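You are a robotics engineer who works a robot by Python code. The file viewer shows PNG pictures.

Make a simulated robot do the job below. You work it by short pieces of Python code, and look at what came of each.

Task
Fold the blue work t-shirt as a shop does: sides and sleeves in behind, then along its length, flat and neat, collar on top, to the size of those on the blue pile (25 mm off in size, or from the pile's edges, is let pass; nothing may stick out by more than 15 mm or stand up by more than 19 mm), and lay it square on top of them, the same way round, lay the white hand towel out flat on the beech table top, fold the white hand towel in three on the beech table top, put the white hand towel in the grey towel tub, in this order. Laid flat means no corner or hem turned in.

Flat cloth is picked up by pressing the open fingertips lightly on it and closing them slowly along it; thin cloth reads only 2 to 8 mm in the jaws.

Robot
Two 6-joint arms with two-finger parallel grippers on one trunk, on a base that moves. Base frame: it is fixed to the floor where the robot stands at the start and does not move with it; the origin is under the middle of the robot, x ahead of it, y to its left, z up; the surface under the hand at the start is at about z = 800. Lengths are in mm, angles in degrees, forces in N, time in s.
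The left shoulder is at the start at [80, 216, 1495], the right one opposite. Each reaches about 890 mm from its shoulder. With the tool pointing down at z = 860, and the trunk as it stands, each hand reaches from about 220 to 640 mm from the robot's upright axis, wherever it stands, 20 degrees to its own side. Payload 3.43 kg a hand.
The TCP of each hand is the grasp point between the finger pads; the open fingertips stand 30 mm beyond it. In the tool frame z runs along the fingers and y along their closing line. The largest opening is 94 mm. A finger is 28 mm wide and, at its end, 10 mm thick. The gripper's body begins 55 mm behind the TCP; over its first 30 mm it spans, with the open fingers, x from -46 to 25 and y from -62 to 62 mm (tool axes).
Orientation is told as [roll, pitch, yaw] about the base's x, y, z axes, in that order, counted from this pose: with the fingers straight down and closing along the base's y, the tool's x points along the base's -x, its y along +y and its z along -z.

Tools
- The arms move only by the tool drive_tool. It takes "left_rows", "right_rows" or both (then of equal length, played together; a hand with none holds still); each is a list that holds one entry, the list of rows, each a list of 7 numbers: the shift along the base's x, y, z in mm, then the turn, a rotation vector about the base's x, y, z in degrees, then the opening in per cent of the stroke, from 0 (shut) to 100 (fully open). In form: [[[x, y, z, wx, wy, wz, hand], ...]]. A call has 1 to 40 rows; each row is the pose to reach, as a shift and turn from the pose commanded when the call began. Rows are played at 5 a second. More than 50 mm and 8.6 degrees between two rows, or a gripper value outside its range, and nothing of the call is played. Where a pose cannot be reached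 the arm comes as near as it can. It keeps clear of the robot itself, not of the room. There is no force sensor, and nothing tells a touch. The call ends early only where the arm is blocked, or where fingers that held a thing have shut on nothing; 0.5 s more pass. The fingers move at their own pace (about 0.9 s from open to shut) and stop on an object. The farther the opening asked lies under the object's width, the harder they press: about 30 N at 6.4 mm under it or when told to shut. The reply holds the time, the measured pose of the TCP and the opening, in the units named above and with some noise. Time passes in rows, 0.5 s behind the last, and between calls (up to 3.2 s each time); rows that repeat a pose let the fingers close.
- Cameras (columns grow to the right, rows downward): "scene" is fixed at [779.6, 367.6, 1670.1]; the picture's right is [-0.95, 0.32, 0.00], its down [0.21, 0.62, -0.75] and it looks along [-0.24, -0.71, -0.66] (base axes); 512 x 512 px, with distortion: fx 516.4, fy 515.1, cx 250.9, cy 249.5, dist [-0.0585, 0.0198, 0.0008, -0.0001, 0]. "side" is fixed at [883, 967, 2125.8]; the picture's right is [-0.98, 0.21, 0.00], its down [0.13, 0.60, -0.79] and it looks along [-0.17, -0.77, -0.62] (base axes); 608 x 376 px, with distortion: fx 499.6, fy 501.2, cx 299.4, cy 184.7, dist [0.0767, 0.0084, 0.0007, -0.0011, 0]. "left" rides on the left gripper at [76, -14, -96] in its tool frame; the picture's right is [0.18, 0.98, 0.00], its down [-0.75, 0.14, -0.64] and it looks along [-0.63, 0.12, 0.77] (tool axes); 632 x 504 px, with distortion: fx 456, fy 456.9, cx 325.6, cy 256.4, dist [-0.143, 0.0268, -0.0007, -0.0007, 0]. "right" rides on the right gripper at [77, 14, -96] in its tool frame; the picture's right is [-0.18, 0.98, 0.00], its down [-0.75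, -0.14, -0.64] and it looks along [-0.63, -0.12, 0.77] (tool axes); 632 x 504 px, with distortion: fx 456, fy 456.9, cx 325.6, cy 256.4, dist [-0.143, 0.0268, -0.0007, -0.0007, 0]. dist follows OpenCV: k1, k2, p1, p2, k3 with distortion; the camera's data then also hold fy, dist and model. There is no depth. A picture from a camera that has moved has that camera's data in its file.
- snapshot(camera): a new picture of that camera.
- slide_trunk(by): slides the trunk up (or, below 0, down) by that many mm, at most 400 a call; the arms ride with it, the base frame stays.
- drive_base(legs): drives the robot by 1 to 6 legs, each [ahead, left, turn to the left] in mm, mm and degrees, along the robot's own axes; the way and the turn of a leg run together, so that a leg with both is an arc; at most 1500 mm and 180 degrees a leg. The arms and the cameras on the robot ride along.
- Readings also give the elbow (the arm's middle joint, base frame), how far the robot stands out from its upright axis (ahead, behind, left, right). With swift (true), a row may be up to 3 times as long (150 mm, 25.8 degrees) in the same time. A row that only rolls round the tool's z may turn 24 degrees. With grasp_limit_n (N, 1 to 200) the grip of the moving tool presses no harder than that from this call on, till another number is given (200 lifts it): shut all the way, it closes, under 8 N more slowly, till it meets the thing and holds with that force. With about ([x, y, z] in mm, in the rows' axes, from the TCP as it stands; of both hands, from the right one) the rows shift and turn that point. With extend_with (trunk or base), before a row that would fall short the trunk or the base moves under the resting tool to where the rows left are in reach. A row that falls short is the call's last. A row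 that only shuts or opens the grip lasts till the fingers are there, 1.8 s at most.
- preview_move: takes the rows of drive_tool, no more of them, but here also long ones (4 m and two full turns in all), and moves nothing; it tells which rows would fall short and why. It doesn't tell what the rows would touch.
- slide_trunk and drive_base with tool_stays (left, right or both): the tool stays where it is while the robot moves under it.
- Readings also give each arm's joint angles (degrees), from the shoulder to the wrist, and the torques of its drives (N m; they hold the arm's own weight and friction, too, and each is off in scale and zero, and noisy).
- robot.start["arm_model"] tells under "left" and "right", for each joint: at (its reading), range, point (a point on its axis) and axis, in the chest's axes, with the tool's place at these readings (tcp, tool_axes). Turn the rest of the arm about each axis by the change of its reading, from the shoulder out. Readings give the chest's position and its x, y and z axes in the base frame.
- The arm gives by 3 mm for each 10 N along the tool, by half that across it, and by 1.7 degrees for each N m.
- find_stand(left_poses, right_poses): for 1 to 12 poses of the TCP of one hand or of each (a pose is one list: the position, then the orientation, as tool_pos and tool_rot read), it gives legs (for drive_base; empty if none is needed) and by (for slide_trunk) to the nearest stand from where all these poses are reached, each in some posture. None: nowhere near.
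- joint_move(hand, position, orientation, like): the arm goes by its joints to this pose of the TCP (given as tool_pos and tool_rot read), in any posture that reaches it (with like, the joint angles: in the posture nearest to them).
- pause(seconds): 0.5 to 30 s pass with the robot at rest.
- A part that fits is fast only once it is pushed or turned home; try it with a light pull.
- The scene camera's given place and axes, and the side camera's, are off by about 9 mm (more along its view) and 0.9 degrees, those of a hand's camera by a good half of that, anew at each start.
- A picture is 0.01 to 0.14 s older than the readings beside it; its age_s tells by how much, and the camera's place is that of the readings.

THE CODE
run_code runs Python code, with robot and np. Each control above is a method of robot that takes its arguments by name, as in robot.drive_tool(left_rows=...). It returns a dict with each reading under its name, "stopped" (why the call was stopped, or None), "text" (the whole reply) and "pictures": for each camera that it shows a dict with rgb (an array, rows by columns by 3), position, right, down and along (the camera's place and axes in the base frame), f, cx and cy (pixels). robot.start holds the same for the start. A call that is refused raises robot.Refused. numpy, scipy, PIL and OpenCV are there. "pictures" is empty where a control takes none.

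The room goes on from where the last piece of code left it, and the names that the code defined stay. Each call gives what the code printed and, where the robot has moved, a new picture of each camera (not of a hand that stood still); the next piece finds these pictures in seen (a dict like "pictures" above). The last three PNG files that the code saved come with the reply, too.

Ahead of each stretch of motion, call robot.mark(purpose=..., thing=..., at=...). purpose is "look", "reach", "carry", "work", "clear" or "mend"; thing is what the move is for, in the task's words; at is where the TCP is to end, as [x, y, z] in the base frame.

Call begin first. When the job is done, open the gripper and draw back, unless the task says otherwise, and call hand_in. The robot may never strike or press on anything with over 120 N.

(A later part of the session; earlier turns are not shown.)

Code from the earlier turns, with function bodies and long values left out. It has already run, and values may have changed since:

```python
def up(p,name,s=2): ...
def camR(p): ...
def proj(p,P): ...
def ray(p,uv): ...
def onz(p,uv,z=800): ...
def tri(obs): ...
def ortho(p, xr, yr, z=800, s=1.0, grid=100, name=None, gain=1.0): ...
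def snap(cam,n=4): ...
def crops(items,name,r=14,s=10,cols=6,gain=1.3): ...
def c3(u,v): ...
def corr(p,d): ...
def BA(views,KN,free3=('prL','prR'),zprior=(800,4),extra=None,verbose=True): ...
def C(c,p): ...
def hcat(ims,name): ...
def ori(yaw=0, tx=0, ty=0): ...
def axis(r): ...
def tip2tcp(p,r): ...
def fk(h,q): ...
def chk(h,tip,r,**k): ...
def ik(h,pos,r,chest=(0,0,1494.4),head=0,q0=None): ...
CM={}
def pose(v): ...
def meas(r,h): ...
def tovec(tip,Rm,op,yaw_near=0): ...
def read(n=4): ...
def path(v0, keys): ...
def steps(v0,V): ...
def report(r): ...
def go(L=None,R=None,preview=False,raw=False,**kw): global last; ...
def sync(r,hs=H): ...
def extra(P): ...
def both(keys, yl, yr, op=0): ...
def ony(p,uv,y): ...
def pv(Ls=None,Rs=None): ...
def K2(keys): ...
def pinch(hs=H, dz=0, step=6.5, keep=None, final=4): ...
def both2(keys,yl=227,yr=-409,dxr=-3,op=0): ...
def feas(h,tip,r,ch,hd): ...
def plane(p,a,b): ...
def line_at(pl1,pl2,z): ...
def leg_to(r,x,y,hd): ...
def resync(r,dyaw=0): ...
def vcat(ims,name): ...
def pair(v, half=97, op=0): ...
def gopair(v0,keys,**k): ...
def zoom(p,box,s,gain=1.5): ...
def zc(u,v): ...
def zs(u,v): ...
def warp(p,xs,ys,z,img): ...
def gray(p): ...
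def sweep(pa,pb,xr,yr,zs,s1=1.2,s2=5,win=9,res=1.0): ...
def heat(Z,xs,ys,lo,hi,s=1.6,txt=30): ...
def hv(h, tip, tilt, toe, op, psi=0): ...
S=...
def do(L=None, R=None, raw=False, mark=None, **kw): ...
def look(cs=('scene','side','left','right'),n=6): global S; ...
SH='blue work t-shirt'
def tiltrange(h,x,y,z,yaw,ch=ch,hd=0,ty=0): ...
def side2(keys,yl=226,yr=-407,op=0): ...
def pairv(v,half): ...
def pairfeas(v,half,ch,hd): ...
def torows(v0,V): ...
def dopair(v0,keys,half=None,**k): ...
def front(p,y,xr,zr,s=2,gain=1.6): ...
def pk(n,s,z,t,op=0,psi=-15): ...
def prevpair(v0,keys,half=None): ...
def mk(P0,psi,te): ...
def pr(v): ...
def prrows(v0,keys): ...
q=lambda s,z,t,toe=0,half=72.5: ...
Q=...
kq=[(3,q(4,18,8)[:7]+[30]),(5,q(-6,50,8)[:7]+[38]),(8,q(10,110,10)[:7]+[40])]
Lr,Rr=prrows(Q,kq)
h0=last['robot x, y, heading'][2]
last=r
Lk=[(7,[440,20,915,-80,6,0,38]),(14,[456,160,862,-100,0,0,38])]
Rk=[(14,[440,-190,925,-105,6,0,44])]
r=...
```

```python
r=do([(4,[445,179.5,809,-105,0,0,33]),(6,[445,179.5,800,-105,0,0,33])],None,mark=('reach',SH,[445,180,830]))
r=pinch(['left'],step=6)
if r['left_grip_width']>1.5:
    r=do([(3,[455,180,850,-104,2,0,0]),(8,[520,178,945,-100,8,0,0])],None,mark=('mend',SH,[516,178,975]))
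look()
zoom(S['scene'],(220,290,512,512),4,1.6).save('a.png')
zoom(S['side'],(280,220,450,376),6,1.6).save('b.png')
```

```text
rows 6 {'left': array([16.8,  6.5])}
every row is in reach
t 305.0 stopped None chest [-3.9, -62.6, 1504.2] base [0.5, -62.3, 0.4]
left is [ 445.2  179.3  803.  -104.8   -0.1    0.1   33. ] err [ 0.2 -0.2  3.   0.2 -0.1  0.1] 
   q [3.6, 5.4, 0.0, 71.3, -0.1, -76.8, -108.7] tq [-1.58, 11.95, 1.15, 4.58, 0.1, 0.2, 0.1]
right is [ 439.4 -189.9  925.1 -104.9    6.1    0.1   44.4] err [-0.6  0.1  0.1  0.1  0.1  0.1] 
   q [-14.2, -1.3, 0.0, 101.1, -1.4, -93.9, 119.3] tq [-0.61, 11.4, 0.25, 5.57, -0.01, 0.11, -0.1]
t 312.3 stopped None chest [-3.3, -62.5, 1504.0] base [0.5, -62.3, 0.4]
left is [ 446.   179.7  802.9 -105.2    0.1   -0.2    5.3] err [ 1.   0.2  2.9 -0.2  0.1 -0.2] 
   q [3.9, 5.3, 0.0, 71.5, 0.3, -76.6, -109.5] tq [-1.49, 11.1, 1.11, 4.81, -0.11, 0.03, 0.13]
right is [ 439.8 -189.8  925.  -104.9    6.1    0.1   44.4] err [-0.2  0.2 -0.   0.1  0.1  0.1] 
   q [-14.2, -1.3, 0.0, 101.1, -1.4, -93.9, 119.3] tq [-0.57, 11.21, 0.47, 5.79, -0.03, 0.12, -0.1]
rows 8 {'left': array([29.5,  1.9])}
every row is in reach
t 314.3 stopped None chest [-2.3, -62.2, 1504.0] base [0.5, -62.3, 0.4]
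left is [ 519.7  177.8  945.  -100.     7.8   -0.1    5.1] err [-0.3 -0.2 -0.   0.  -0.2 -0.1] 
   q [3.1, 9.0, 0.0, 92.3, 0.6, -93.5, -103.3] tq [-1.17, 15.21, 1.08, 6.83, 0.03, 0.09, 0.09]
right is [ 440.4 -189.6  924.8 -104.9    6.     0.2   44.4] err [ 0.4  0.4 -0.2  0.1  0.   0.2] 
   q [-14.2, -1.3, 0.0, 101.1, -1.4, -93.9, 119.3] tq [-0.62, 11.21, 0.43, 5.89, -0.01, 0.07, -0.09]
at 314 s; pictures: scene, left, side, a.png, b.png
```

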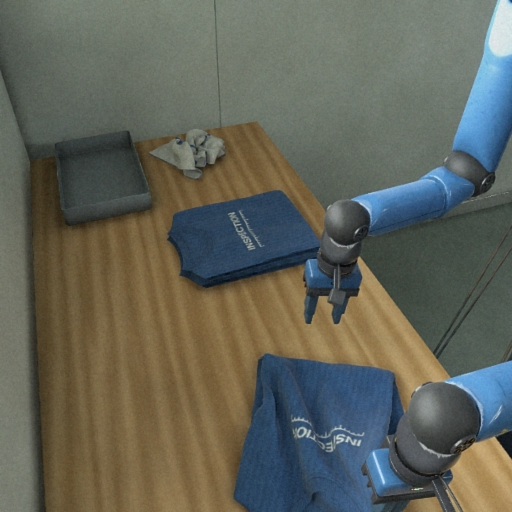

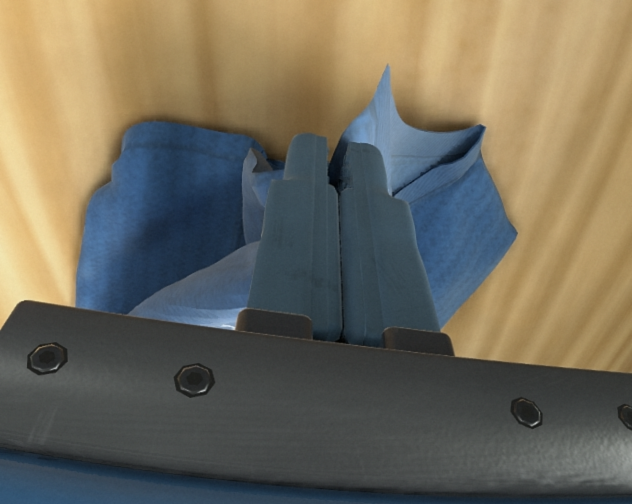

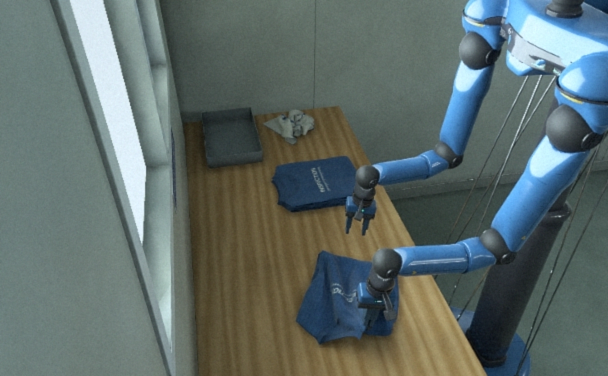

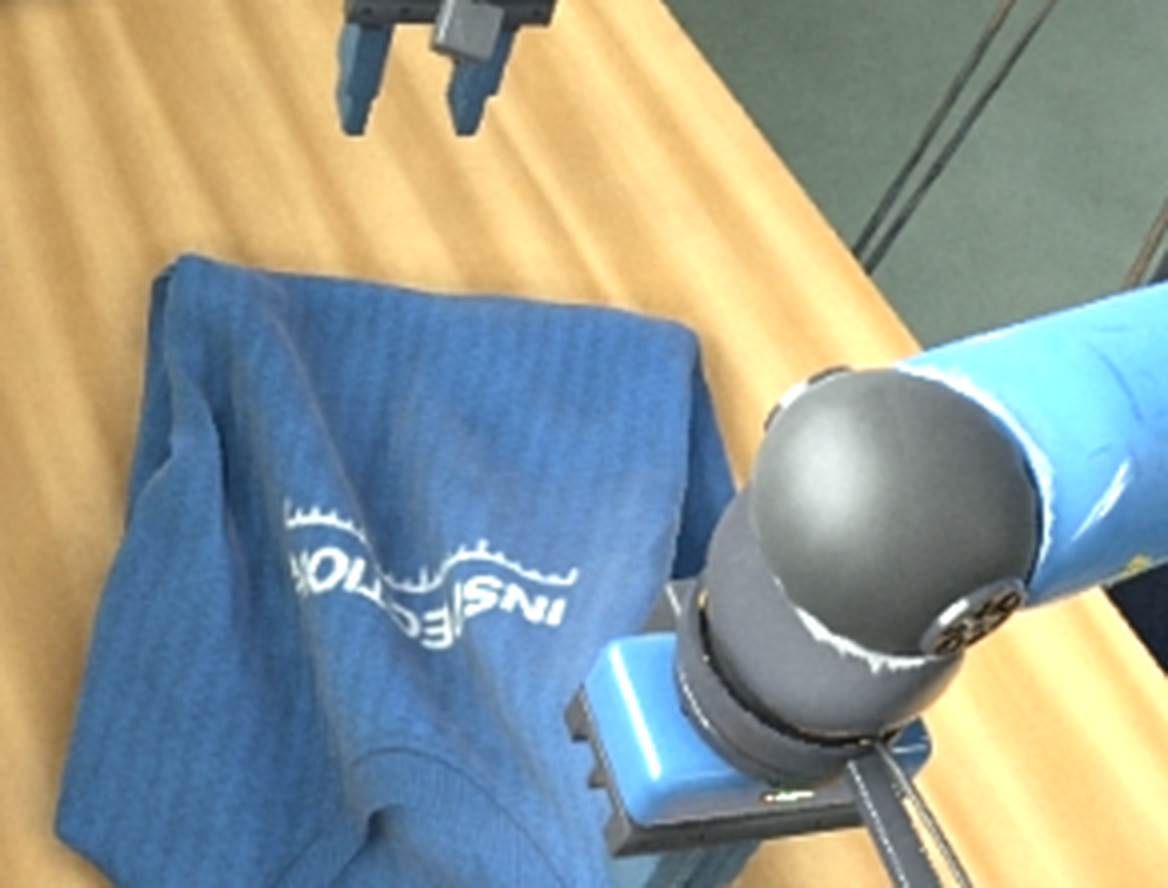

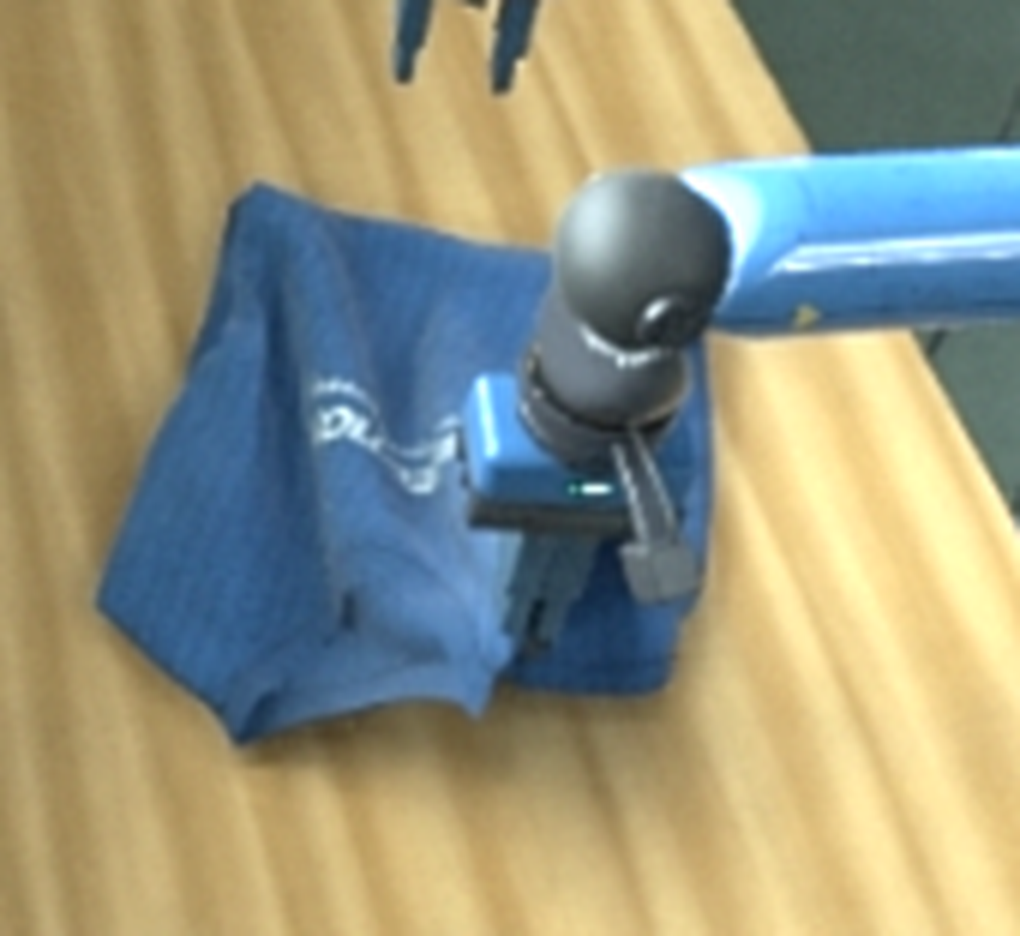

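```python
zoom(S['left'],(60,90,380,340),4,1.5).save('a.png')
ortho(S['left'],(300,560),(-20,220),z=808,s=3.6,name='b.png',gain=1.4,grid=20)
ortho(S['side'],(300,560),(-20,220),z=808,s=3.6,name='c.png',gain=1.9,grid=20)
```

```text
at 314 s; pictures: a.png, b.png, c.png
```

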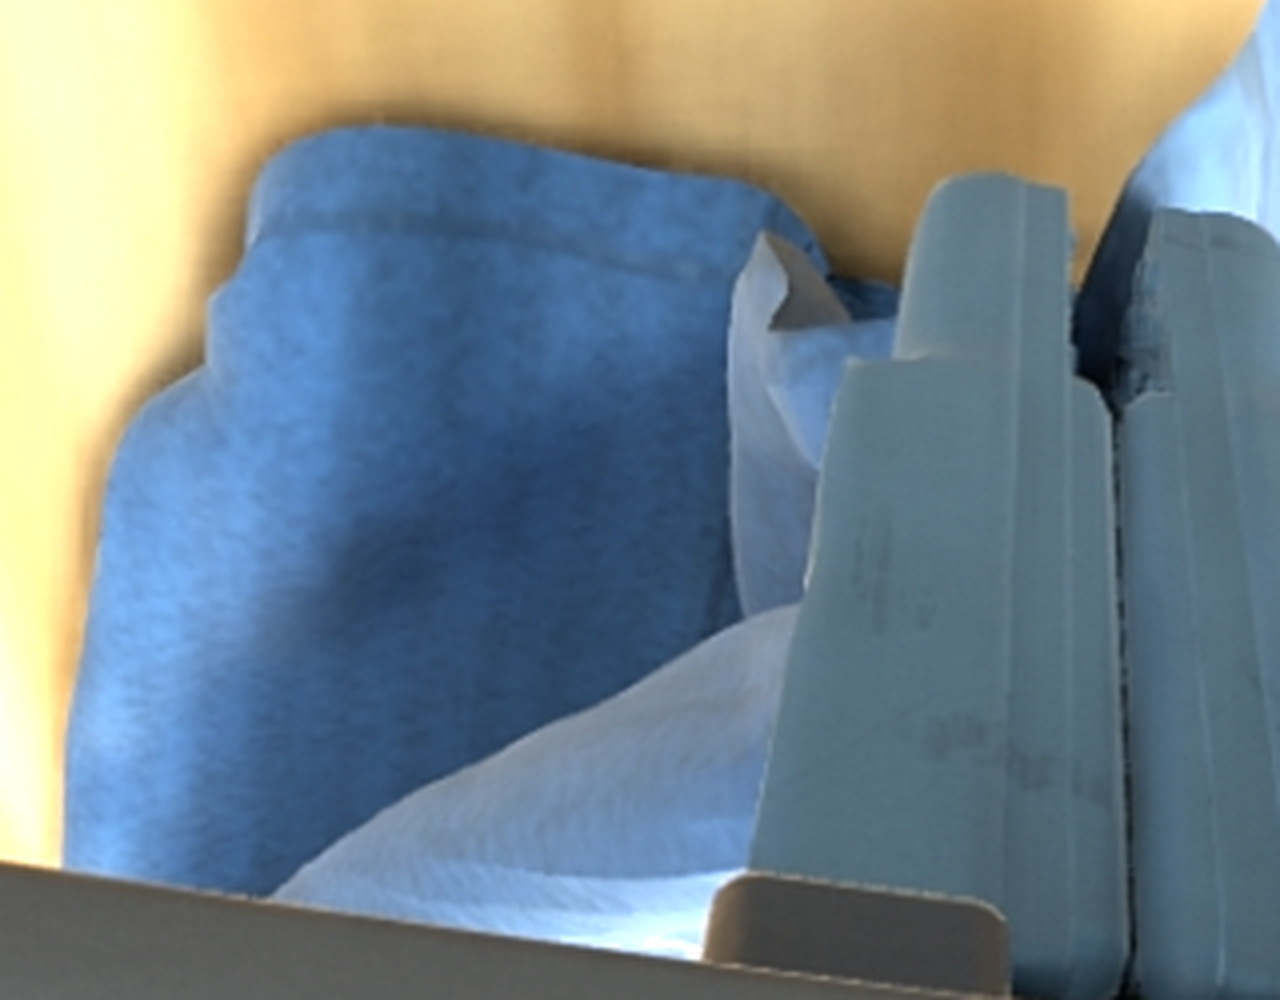

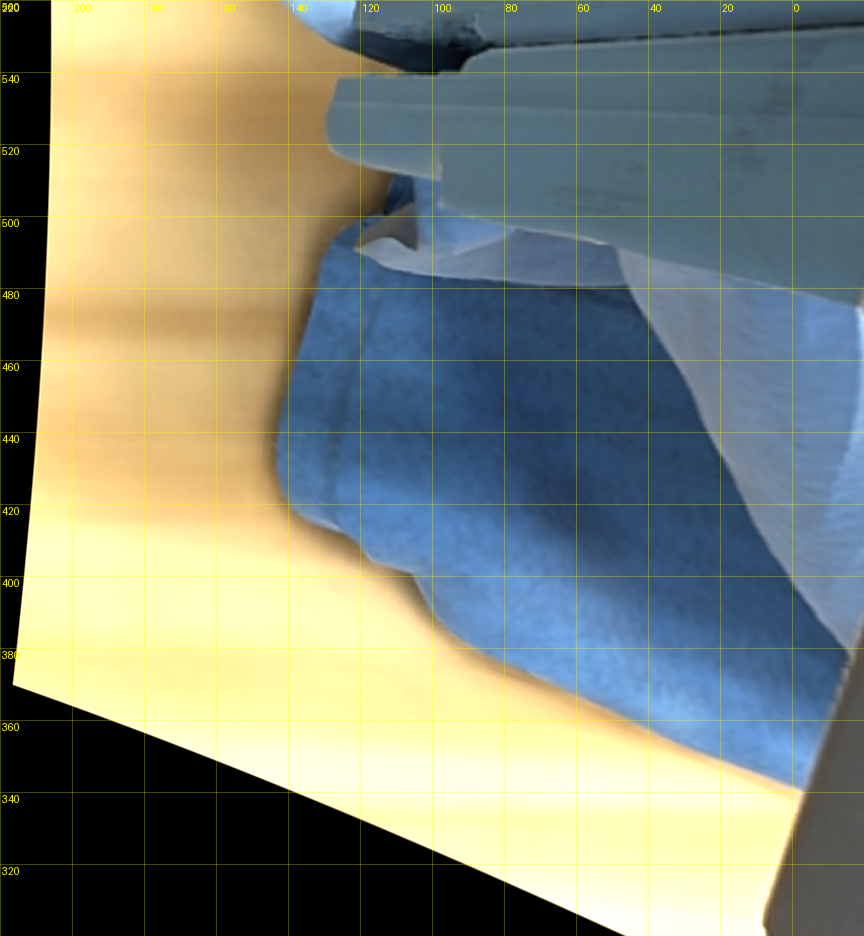

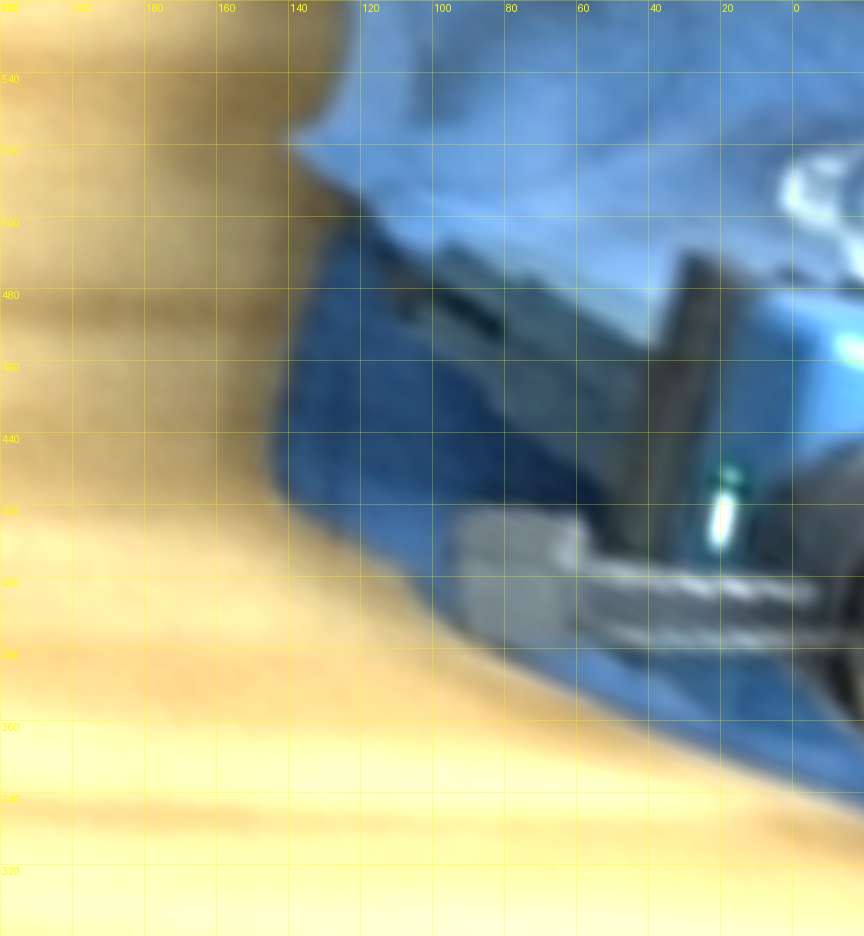

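```python
Lk=[(8,[535,170,1075,-96,22,0,0])]
Rk=[(4,[395,-120,950,-105,8,0,50]),(8,[365,-20,955,-105,8,4,50])]
r=do(Lk,Rk,mark=('mend',SH,[432,122,832]))
if r:
    r=robot.slide_trunk(by=-56); last=r; resync(r)
    r=do(None,[(4,[385,70,892,-105,3,3,50]),(7,[420,112,862,-105,0,0,50])])
    look()
    ortho(S['right'],(300,560),(-20,220),z=808,s=3.6,name='a.png',gain=1.4,grid=20)
    ortho(S['left'],(300,560),(-20,220),z=808,s=3.6,name='b.png',gain=1.4,grid=20)
```

```text
rows 8 {'left': array([23.6,  2.7]), 'right': array([33.8,  1.4])}
every row is in reach
t 316.4 stopped None chest [-2.4, -62.2, 1504.0] base [0.5, -62.2, 0.4]
left is [ 535.   169.6 1075.2  -96.2   21.8    0.1    4.9] err [-0.  -0.4  0.2 -0.2 -0.2  0.1] 
   q [2.0, 7.8, 0.0, 115.5, 0.8, -101.5, -98.2] tq [-1.33, 13.93, 1.08, 7.1, 0.06, 0.31, 0.06]
right is [ 365.2  -19.8  954.7 -104.9    8.     3.9   50.2] err [ 0.2  0.2 -0.3  0.1  0.  -0.1] 
   q [-43.3, -0.5, 0.0, 105.4, -2.8, -96.3, 148.1] tq [0.0, 12.28, 0.36, 5.51, 0.05, 0.18, -0.13]
{'left': array([ 534.7,  170.2, 1019.4,  -96.1,   22.2,   -0. ,    0. ]), 'right': array([ 364.9,  -20.1,  899.5, -105. ,    8.1,    4. ,   50. ])}
rows 7 {'right': array([31. ,  1.8])}
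every row is in reach
t 319.8 stopped None chest [-2.1, -61.5, 1448.6] base [0.5, -62.2, 0.4]
left is [ 535.   170.6 1018.7  -96.1   22.2   -0.     3.6] err [ 0.3  0.4 -0.7  0.   0.   0. ] 
   q [2.2, 7.5, 0.0, 115.7, 1.0, -100.9, -98.3] tq [-1.54, 14.32, 1.1, 6.46, 0.15, 0.37, 0.1]
right is [ 420.   112.2  861.5 -105.1   -0.2   -0.3   50.2] err [ 0.   0.2 -0.5 -0.1 -0.2 -0.3] 
   q [-48.4, 28.0, 0.0, 59.8, 0.0, -88.1, 153.9] tq [-0.47, 21.63, 0.17, 6.03, -0.02, 0.0, -0.07]
at 320 s; pictures: scene, right, left, side, a.png, b.png
```

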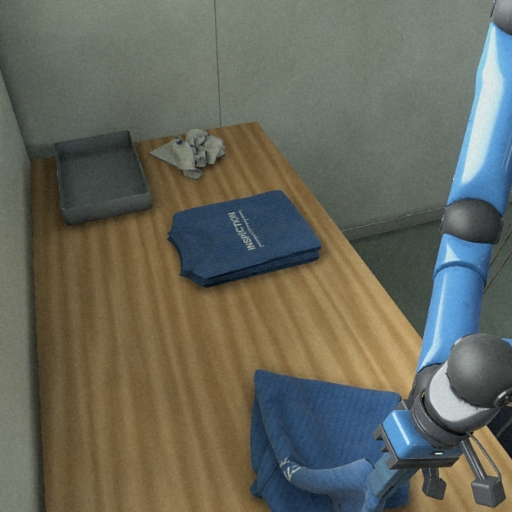

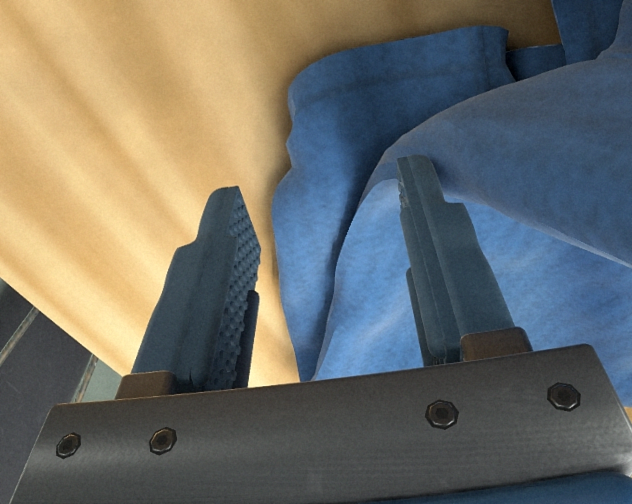

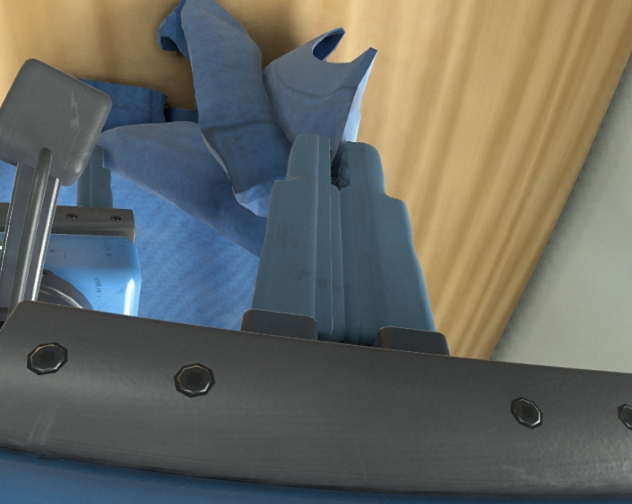

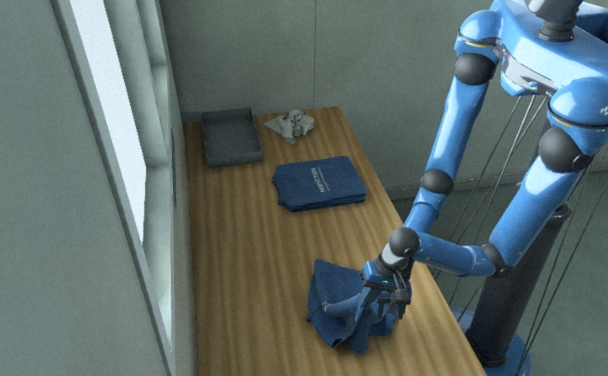

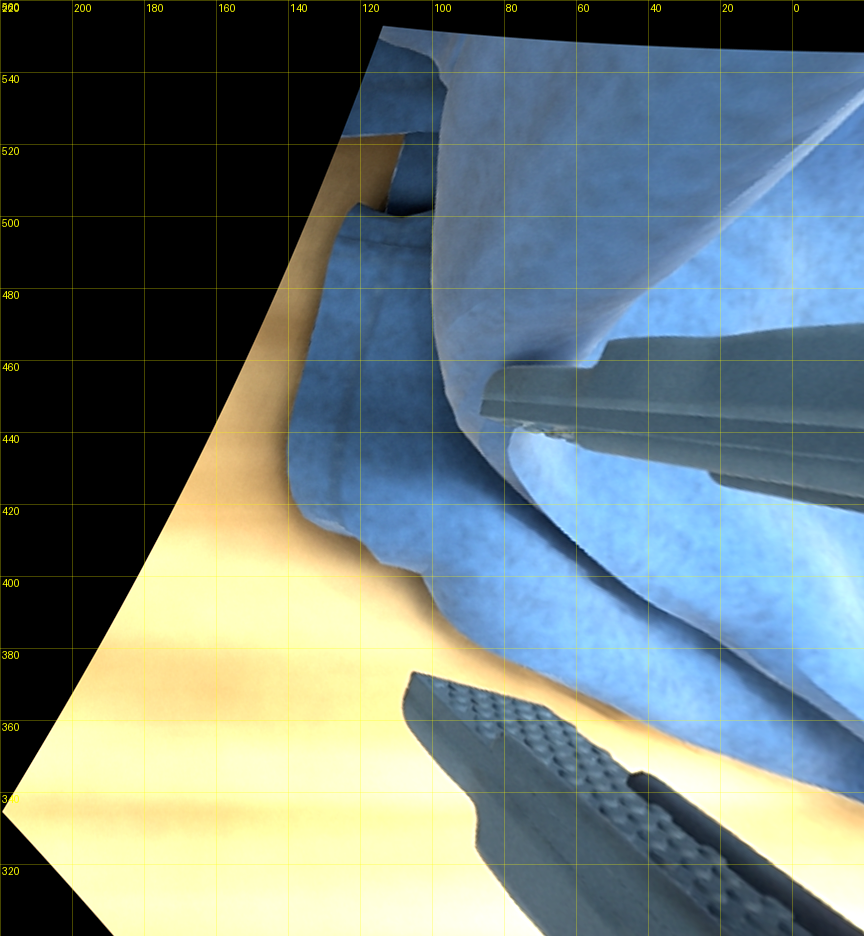

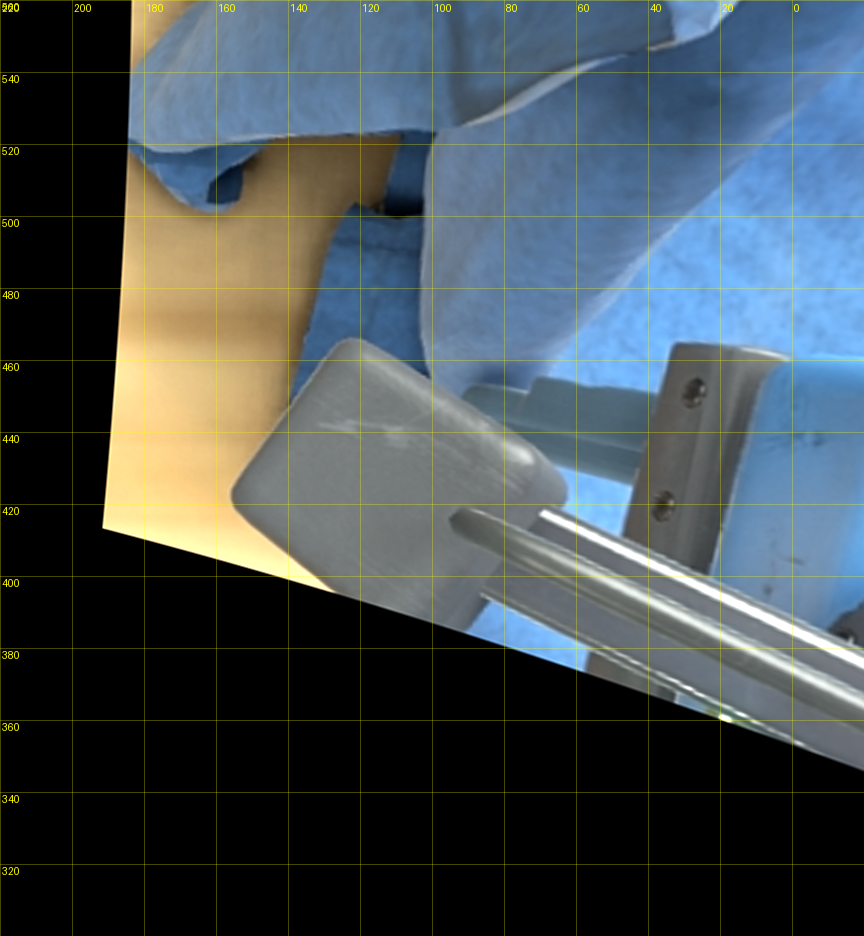

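```python
r=do(None,[(2,[420,127,842,-105,0,0,42]),(5,[423,127,811,-105,2,0,40]),(7,[423,127,801.5,-105,2,0,40])],mark=('reach',SH,[423,127,831]))
if r:
    r=pinch(['right'],keep={'right':(0.966,-0.259)},step=6)
    if r['right_grip_width']>2:
        v=CM['right'].copy()
        r=do([(10,[535,195,1020,-94,22,0,0])],[(3,[v[0]-12,v[1]-8,848,-98,2,0,0]),(10,[385,10,930,-55,8,2,0])],mark=('mend',SH,[385,10,960]))
    look()
    zoom(S['side'],(280,200,450,376),6,1.6).save('b.png')
```

```text
rows 7 {'right': array([14.6,  1. ])}
right hand would fall short: row 2 (row 2: the arm would meet the other arm; short by 7.0 mm and 0.0 degrees; another posture of the arm reaches the last pose; with extend_with the robot looks for a place from which the rows are in reach)
at 320 s; pictures: scene, side
```

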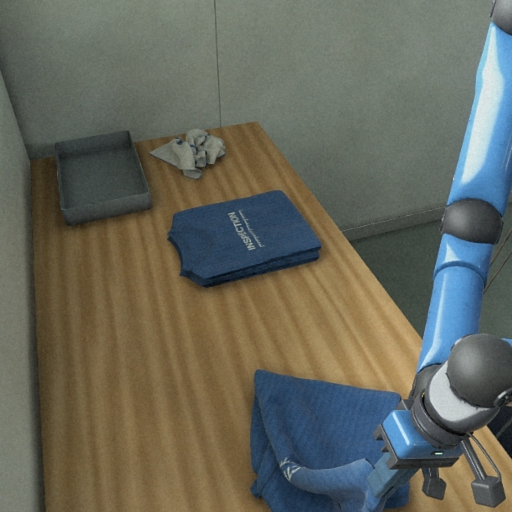

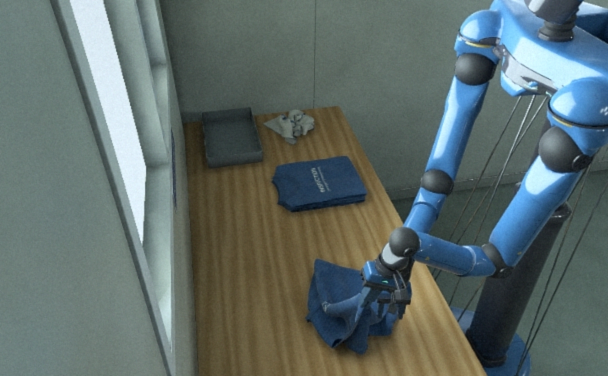

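```python
r=do([(4,[550,185,1025,-96,22,-12,0]),(7,[552,187,1025,-96,22,-13,0])],[(3,[420,125,842,-105,0,0,42]),(5,[423,127,813,-105,2,0,40]),(7,[423,127,801.5,-105,2,0,40])],mark=('reach',SH,[423,127,831]))
if r:
    r=pinch(['right'],keep={'right':(0.966,-0.259)},step=6)
    if r['right_grip_width']>2:
        v=CM['right'].copy()
        r=do([(10,[535,205,1025,-94,22,-4,0])],[(3,[v[0]-14,v[1]-14,842,-98,2,0,0]),(10,[385,10,930,-55,8,2,0])],mark=('mend',SH,[385,10,960]))
    look()
    zoom(S['side'],(280,200,450,376),6,1.6).save('b.png')
```

```text
rows 7 {'left': array([9. , 4.1]), 'right': array([14.9,  1. ])}
every row is in reach
t 321.6 stopped None chest [-3.6, -62.5, 1448.7] base [0.5, -62.3, 0.4]
left is [ 551.4  186.7 1024.7  -95.9   22.   -12.8    3.6] err [-0.6 -0.3 -0.3  0.1 -0.   0.2] 
   q [11.9, 11.5, 0.0, 110.3, 17.3, -101.9, -101.5] tq [-1.63, 15.16, 1.11, 6.98, 0.28, 0.35, 0.13]
right is [ 423.4  127.5  803.9 -105.2    2.2    0.    41.1] err [ 0.4  0.5  2.4 -0.2  0.2  0. ] 
   q [-49.9, 34.5, 0.0, 37.6, -1.7, -70.8, 156.0] tq [-1.31, 19.3, 0.51, 3.57, 0.26, 0.16, -0.09]
t 328.3 stopped None chest [-3.5, -62.3, 1448.6] base [0.5, -62.2, 0.4]
left is [ 551.3  187.  1024.7  -95.9   22.   -12.8    3.6] err [-0.7  0.  -0.3  0.1 -0.   0.2] 
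   q [11.9, 11.5, 0.0, 110.3, 17.3, -102.0, -101.5] tq [-1.57, 15.58, 1.09, 6.76, 0.34, 0.34, 0.13]
right is [ 440.5  124.3  804.1 -105.3    2.3   -0.1    5.4] err [ 0.1  2.   2.6 -0.3  0.3 -0.1] 
   q [-48.4, 37.6, 0.0, 32.0, -1.8, -68.2, 154.6] tq [0.52, 20.62, 0.36, 3.22, -0.41, 0.36, -0.13]
rows 10 {'left': array([3.2, 1.3]), 'right': array([26.7,  8.5])}
every row is in reach
t 331.1 stopped None chest [-2.7, -62.1, 1448.6] base [0.5, -62.3, 0.4]
left is [ 534.7  205.1 1024.5  -94.    22.    -4.1    3.6] err [-0.3  0.1 -0.5 -0.  -0.  -0.1] 
   q [10.0, 8.9, 0.0, 114.9, 8.0, -102.7, -101.1] tq [-1.59, 14.42, 1.1, 6.76, 0.1, 0.39, 0.14]
right is [384.5  10.2 929.5 -55.1   7.8   2.1   5.3] err [-0.5  0.2 -0.5 -0.1 -0.2  0.1] 
   q [-45.2, 6.7, 0.0, 102.5, -4.1, -102.2, 99.4] tq [-0.36, 14.66, 0.38, 5.71, -0.08, 0.08, -0.12]
at 331 s; pictures: scene, right, left, side, b.png
```

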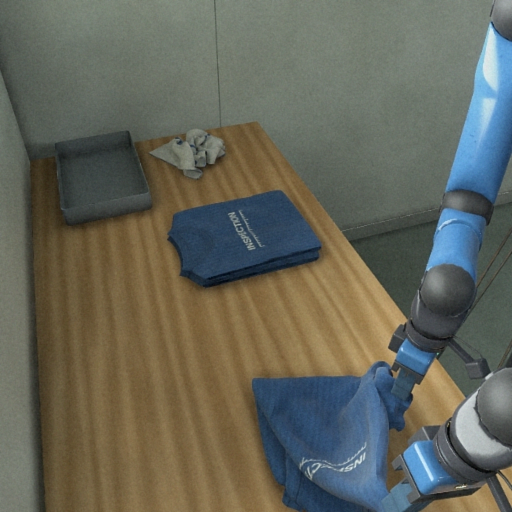

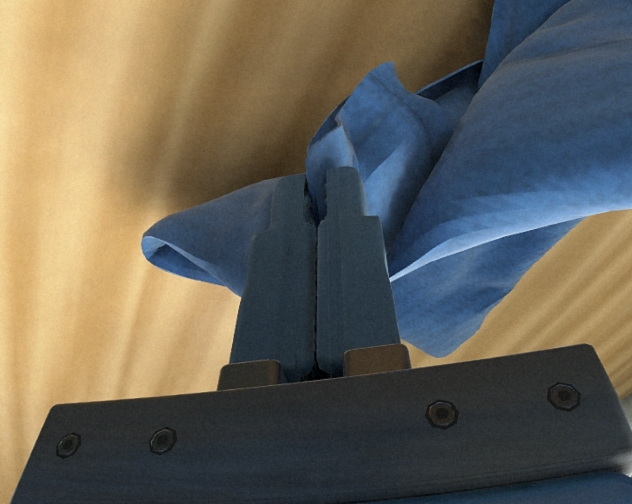

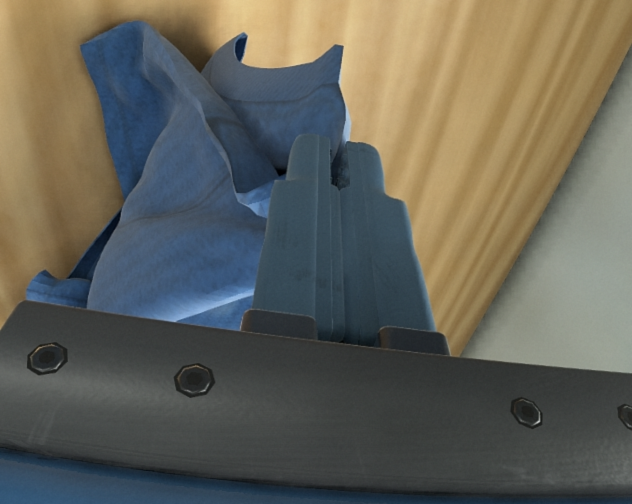

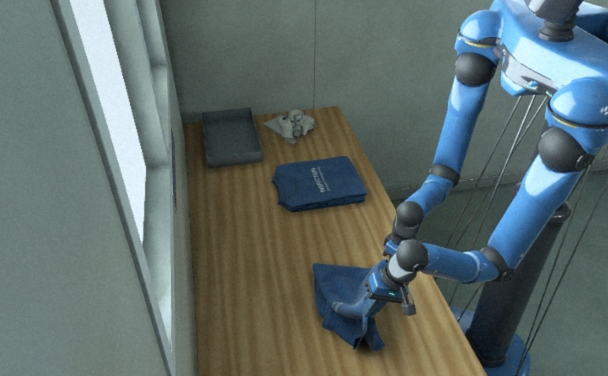

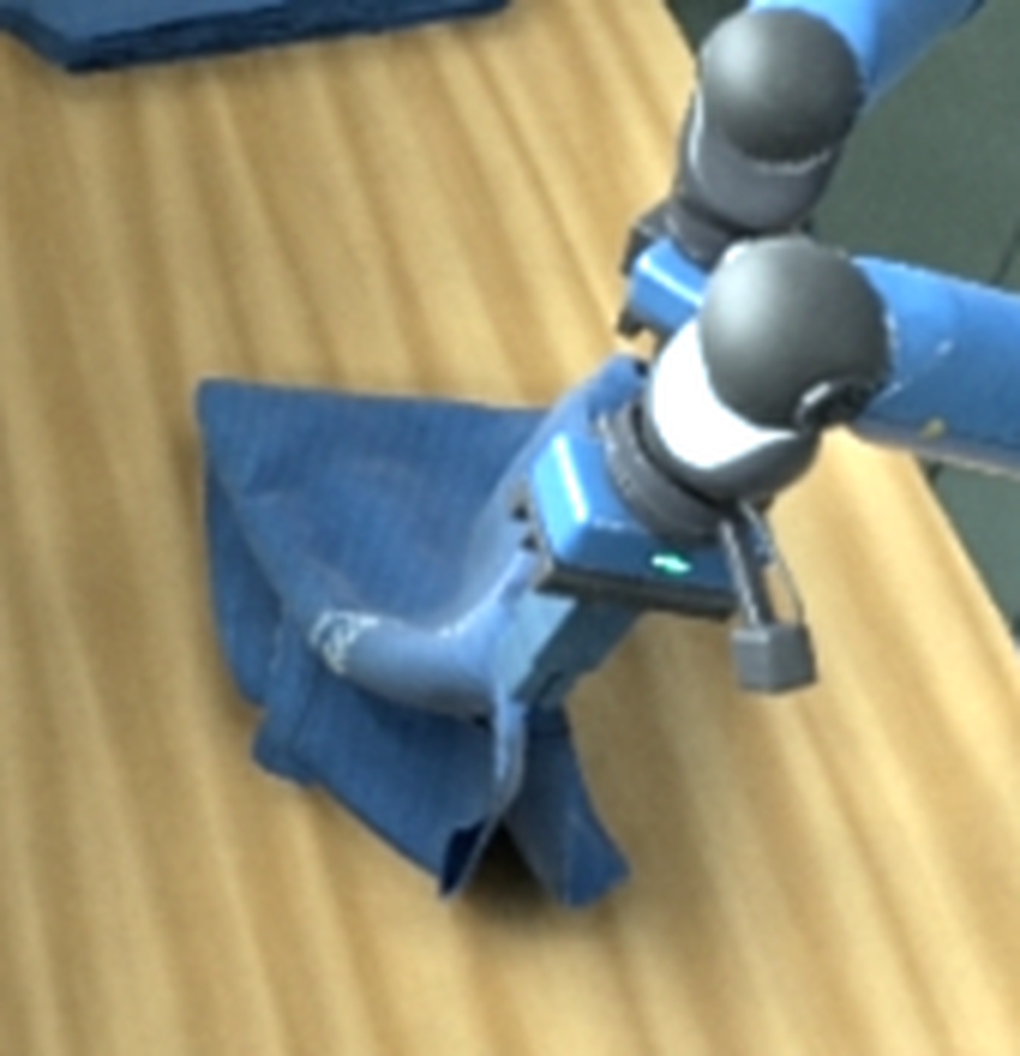

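```python
Lk=[(9,[525,235,1040,-92,25,0,0]),(19,[530,255,1075,-90,30,0,0]),(25,[590,257,1200,-90,44,0,0]),(31,[640,258,1340,-90,56,0,0])]
Rk=[(9,[385,-200,990,17,16,0,0]),(19,[500,-362,1070,90,30,0,0]),(25,[588,-378,1200,90,44,0,0]),(31,[640,-380,1340,90,56,0,0])]
V=path(CM['right'],Rk); V[:19,3]=np.linspace(CM['right'][3],90,20)[1:]
r=do(path(CM['left'],Lk),V,raw=True,mark=('mend',SH,[615,258,1357]))
if r:
    r=robot.pause(seconds=1.0); last=r
    look()
    up(S['side'],'a.png',2); up(S['scene'],'b.png',2)
```

```text
rows 31 {'left': array([31.2,  2.8]), 'right': array([32.2,  7.8])}
every row is in reach
t 338.5 stopped None chest [-2.2, -62.2, 1448.6] base [0.5, -62.3, 0.4]
left is [ 639.6  258.  1338.7  -89.8   55.6   -0.     3.4] err [-0.4 -0.  -1.3  0.2 -0.4 -0. ] 
   q [15.5, 37.1, 0.0, 124.5, 13.6, -106.5, -94.9] tq [-1.26, 20.16, 1.07, 4.17, -0.02, 1.0, 0.11]
right is [ 640.4 -380.3 1339.5   89.8   56.1   -0.2    5.1] err [ 0.4 -0.3 -0.5 -0.2  0.1 -0.2] 
   q [15.9, 36.7, 0.0, 125.2, 13.2, -106.3, -95.0] tq [0.24, 22.73, 0.63, 2.85, -0.01, 0.94, -0.13]
at 340 s; pictures: scene, right, left, side, a.png, b.png
```

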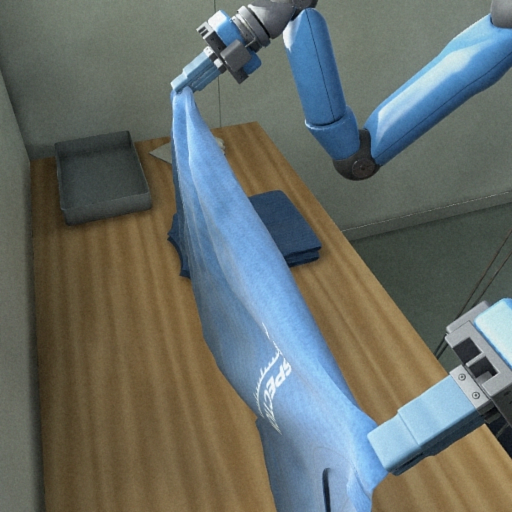

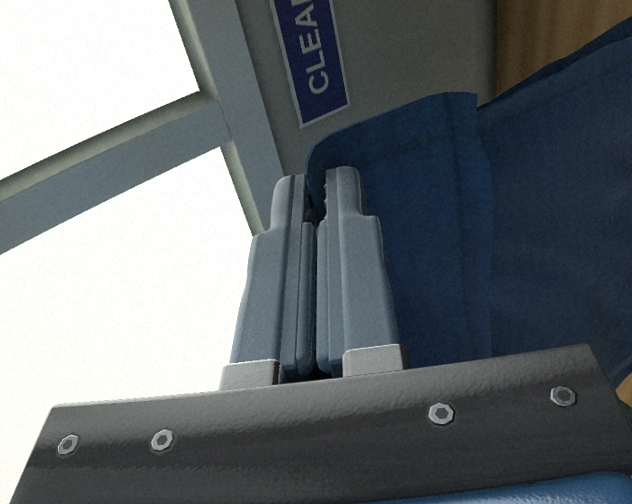

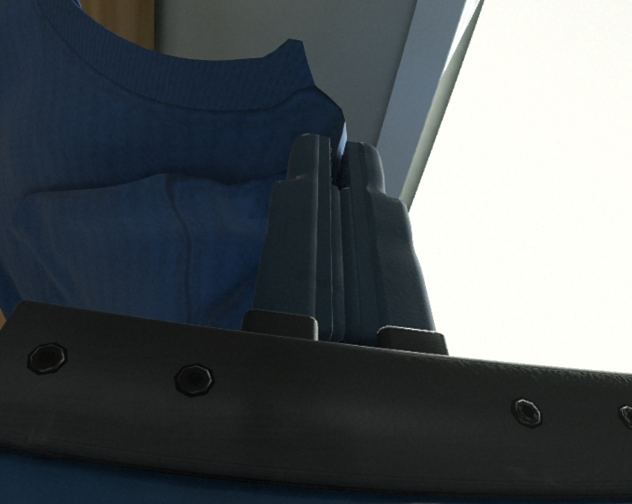

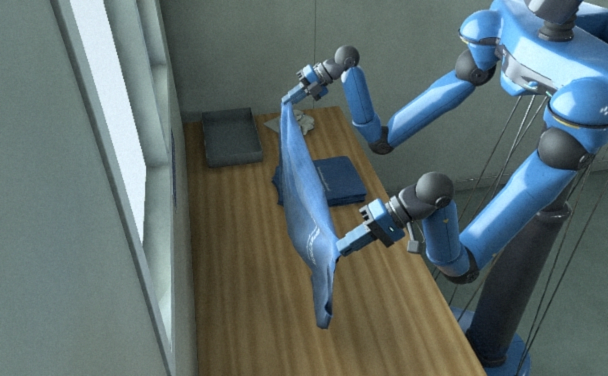

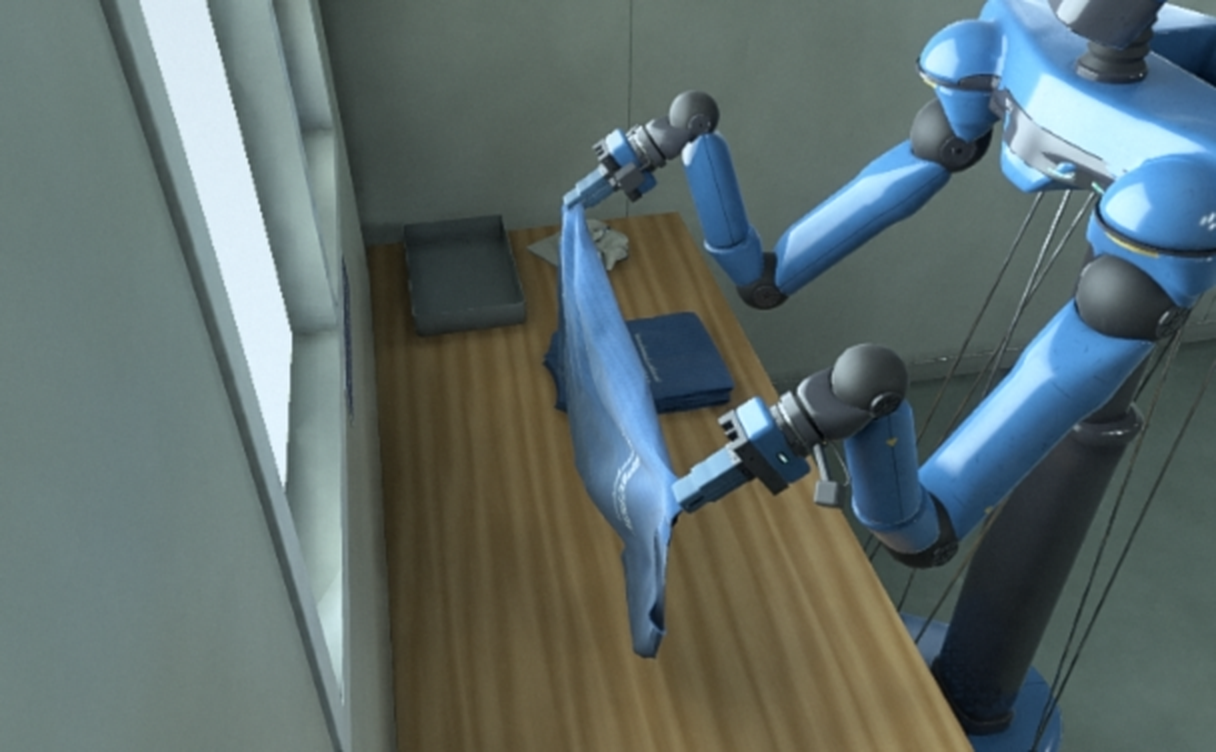

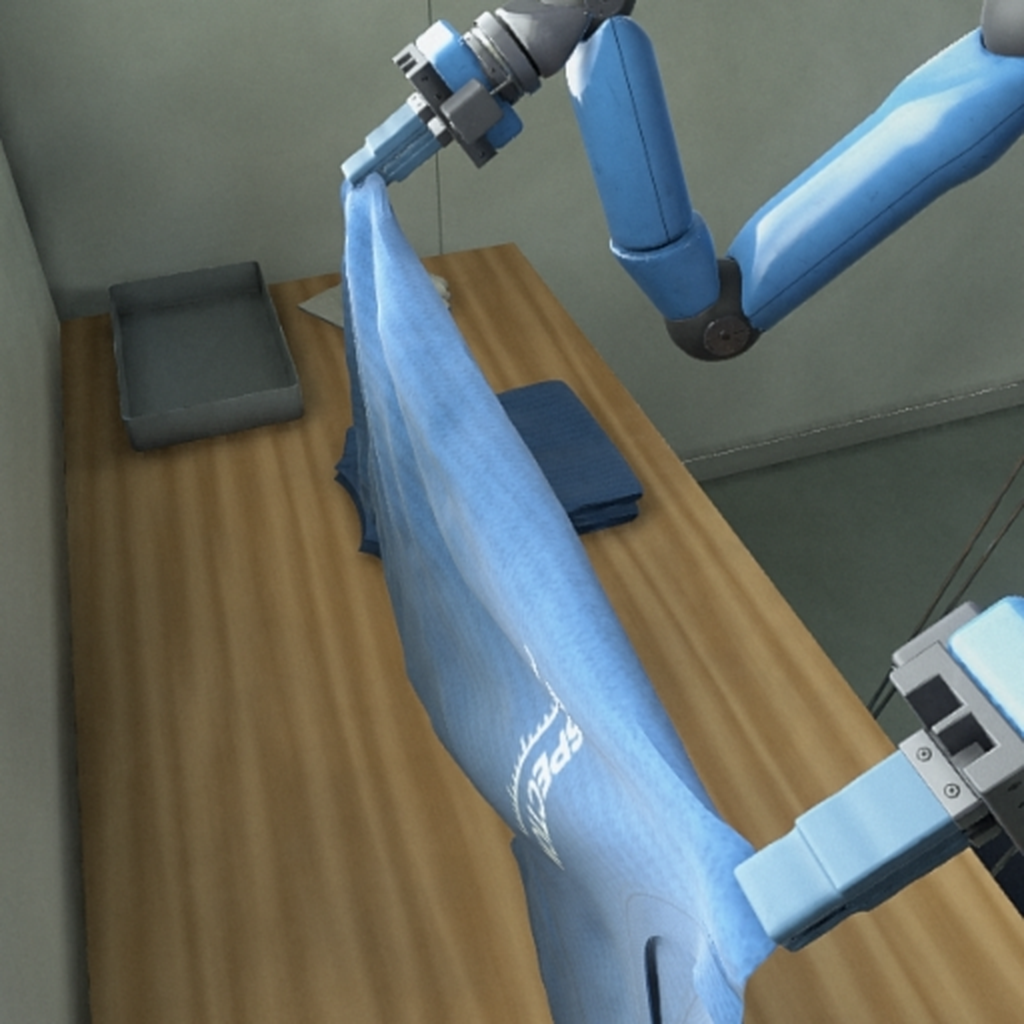

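```python
def onx(p,uv,x):
    d=ray(p,uv); t=(x-p['position'][0])/d[:,0]; return p['position']+d*t[:,None]
for y in (-395,-385,-370): print(y,ony(S['right'],[(478,95),(400,107),(315,150)],y).round())
print('sleeve',onx(S['left'],[(165,175),(20,195)],632).round(), 'neck tip',onx(S['left'],[(298,42)],645).round())
print('tip',ony(S['side'],[(324,328)],140).round(),ony(S['side'],[(324,328)],120).round())
for cz in (1448.6,1504):
    ch=np.array([-2,-62,cz])
    for x,z in [(580,1320),(560,1300),(540,1300),(680,1170),(800,1055),(820,1055),(720,990),(560,815),(400,815),(360,815)]:
        o=tiltrange('left',x,260,z,-90,ch); print(cz,x,z,(o[0],o[-1][:1]) if o else None)
```

```text
-395 [[ 635. -395. 1267.]
 [ 652. -395. 1291.]
 [ 650. -395. 1332.]]
-385 [[ 652. -385. 1248.]
 [ 671. -385. 1276.]
 [ 668. -385. 1322.]]
-370 [[ 677. -370. 1219.]
 [ 700. -370. 1252.]
 [ 696. -370. 1308.]]
sleeve [[ 632.  230. 1271.]
 [ 632.  143. 1119.]] neck tip [[ 645.  293. 1316.]]
tip [[632. 140. 895.]] [[626. 120. 866.]]
1448.6 580 1320 ((55, 135, -111, [282, 224, 1155]), (90,))
1448.6 560 1300 ((55, 139, -110, [256, 219, 1138]), (90,))
1448.6 540 1300 ((55, 142, -112, [248, 221, 1134]), (90,))
1448.6 680 1170 ((20, 89, -112, [344, 208, 1206]), (90,))
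1448.6 800 1055 ((20, 32, -72, [405, 208, 1298]), (90,))
1448.6 820 1055 ((25, 29, -65, [407, 208, 1303]), (90,))
1448.6 720 990 ((5, 36, -84, [387, 207, 1263]), (90,))
1448.6 560 815 ((-10, 37, -82, [314, 202, 1176]), (85,))
1448.6 400 815 ((-20, 74, -104, [177, 180, 1099]), (90,))
1448.6 360 815 ((-20, 82, -106, [138, 171, 1090]), (90,))
1504 580 1320 ((45, 130, -114, [273, 215, 1203]), (90,))
1504 560 1300 ((45, 134, -113, [247, 211, 1187]), (90,))
1504 540 1300 ((50, 139, -108, [216, 206, 1171]), (90,))
1504 680 1170 ((-15, 24, -108, [425, 209, 1411]), (90,))
1504 800 1055 ((25, 31, -61, [391, 207, 1325]), (90,))
1504 820 1055 ((30, 25, -52, [397, 208, 1338]), (75,))
1504 720 990 ((10, 33, -72, [374, 206, 1298]), (90,))
1504 560 815 ((0, 34, -66, [291, 201, 1213]), (70,))
1504 400 815 ((-20, 59, -92, [196, 185, 1161]), (80,))
1504 360 815 ((-20, 69, -95, [153, 176, 1148]), (45,))
at 340 s; pictures: none, as the robot has not moved
```

```python
robot.mark(purpose='work',thing=SH,at=[615,228,1095])
r=robot.drive_base(legs=[leg_to(last,-170,-92,0)]); print(r['stopped'])
r=robot.pause(seconds=0.5); last=r; resync(r)
KL=[(5,392,1322,55),(8,412,1290,52),(12,490,1210,43),(16,570,1130,34),(20,630,1068,28)]
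KR=[(5,392,1305,55),(8,412,1262,51),(12,490,1180,42),(16,570,1099,33),(20,630,1037,27)]
Lk=[(n,[x,229,z,-90,t,0,0]) for n,x,z,t in KL]; Rk=[(n,[x,-416,z,90,t,0,0]) for n,x,z,t in KR]
r=do(Lk,Rk)
if r:
    look()
    up(S['side'],'a.png',2)
    ortho(S['scene'],(250,800),(-480,200),z=803,s=1.5,name='b.png',gain=1.5,grid=50)
```

```text
None
{'left': array([ 473.8,  223. , 1338. ,  -90.3,   55.6,   -0.5,    0. ]), 'right': array([ 469.3, -415. , 1338.1,   89.4,   56.1,   -0.8,    0. ])}
rows 20 {'left': array([31.5,  2.5]), 'right': array([31.3,  2.4])}
every row is in reach
t 347.4 stopped None chest [-171.8, -91.6, 1448.6] base [-169.9, -88.2, -0.1]
left is [ 628.5  228.7 1068.6  -90.2   28.    -0.1    3.2] err [-1.5 -0.3  0.6 -0.2 -0.  -0.1] 
   q [9.9, 49.8, 0.0, 52.9, 4.8, -75.1, -100.1] tq [-1.14, 26.37, 1.16, 7.89, -0.05, 0.46, 0.11]
right is [ 629.6 -415.1 1037.2   90.1   27.2    0.     5.1] err [-0.4  0.9  0.2  0.1  0.2  0. ] 
   q [9.8, 50.8, 0.0, 45.5, 4.9, -69.5, -100.7] tq [0.07, 30.76, 0.16, 6.36, -0.09, 0.54, -0.12]
at 348 s; pictures: scene, right, left, side, a.png, b.png
```

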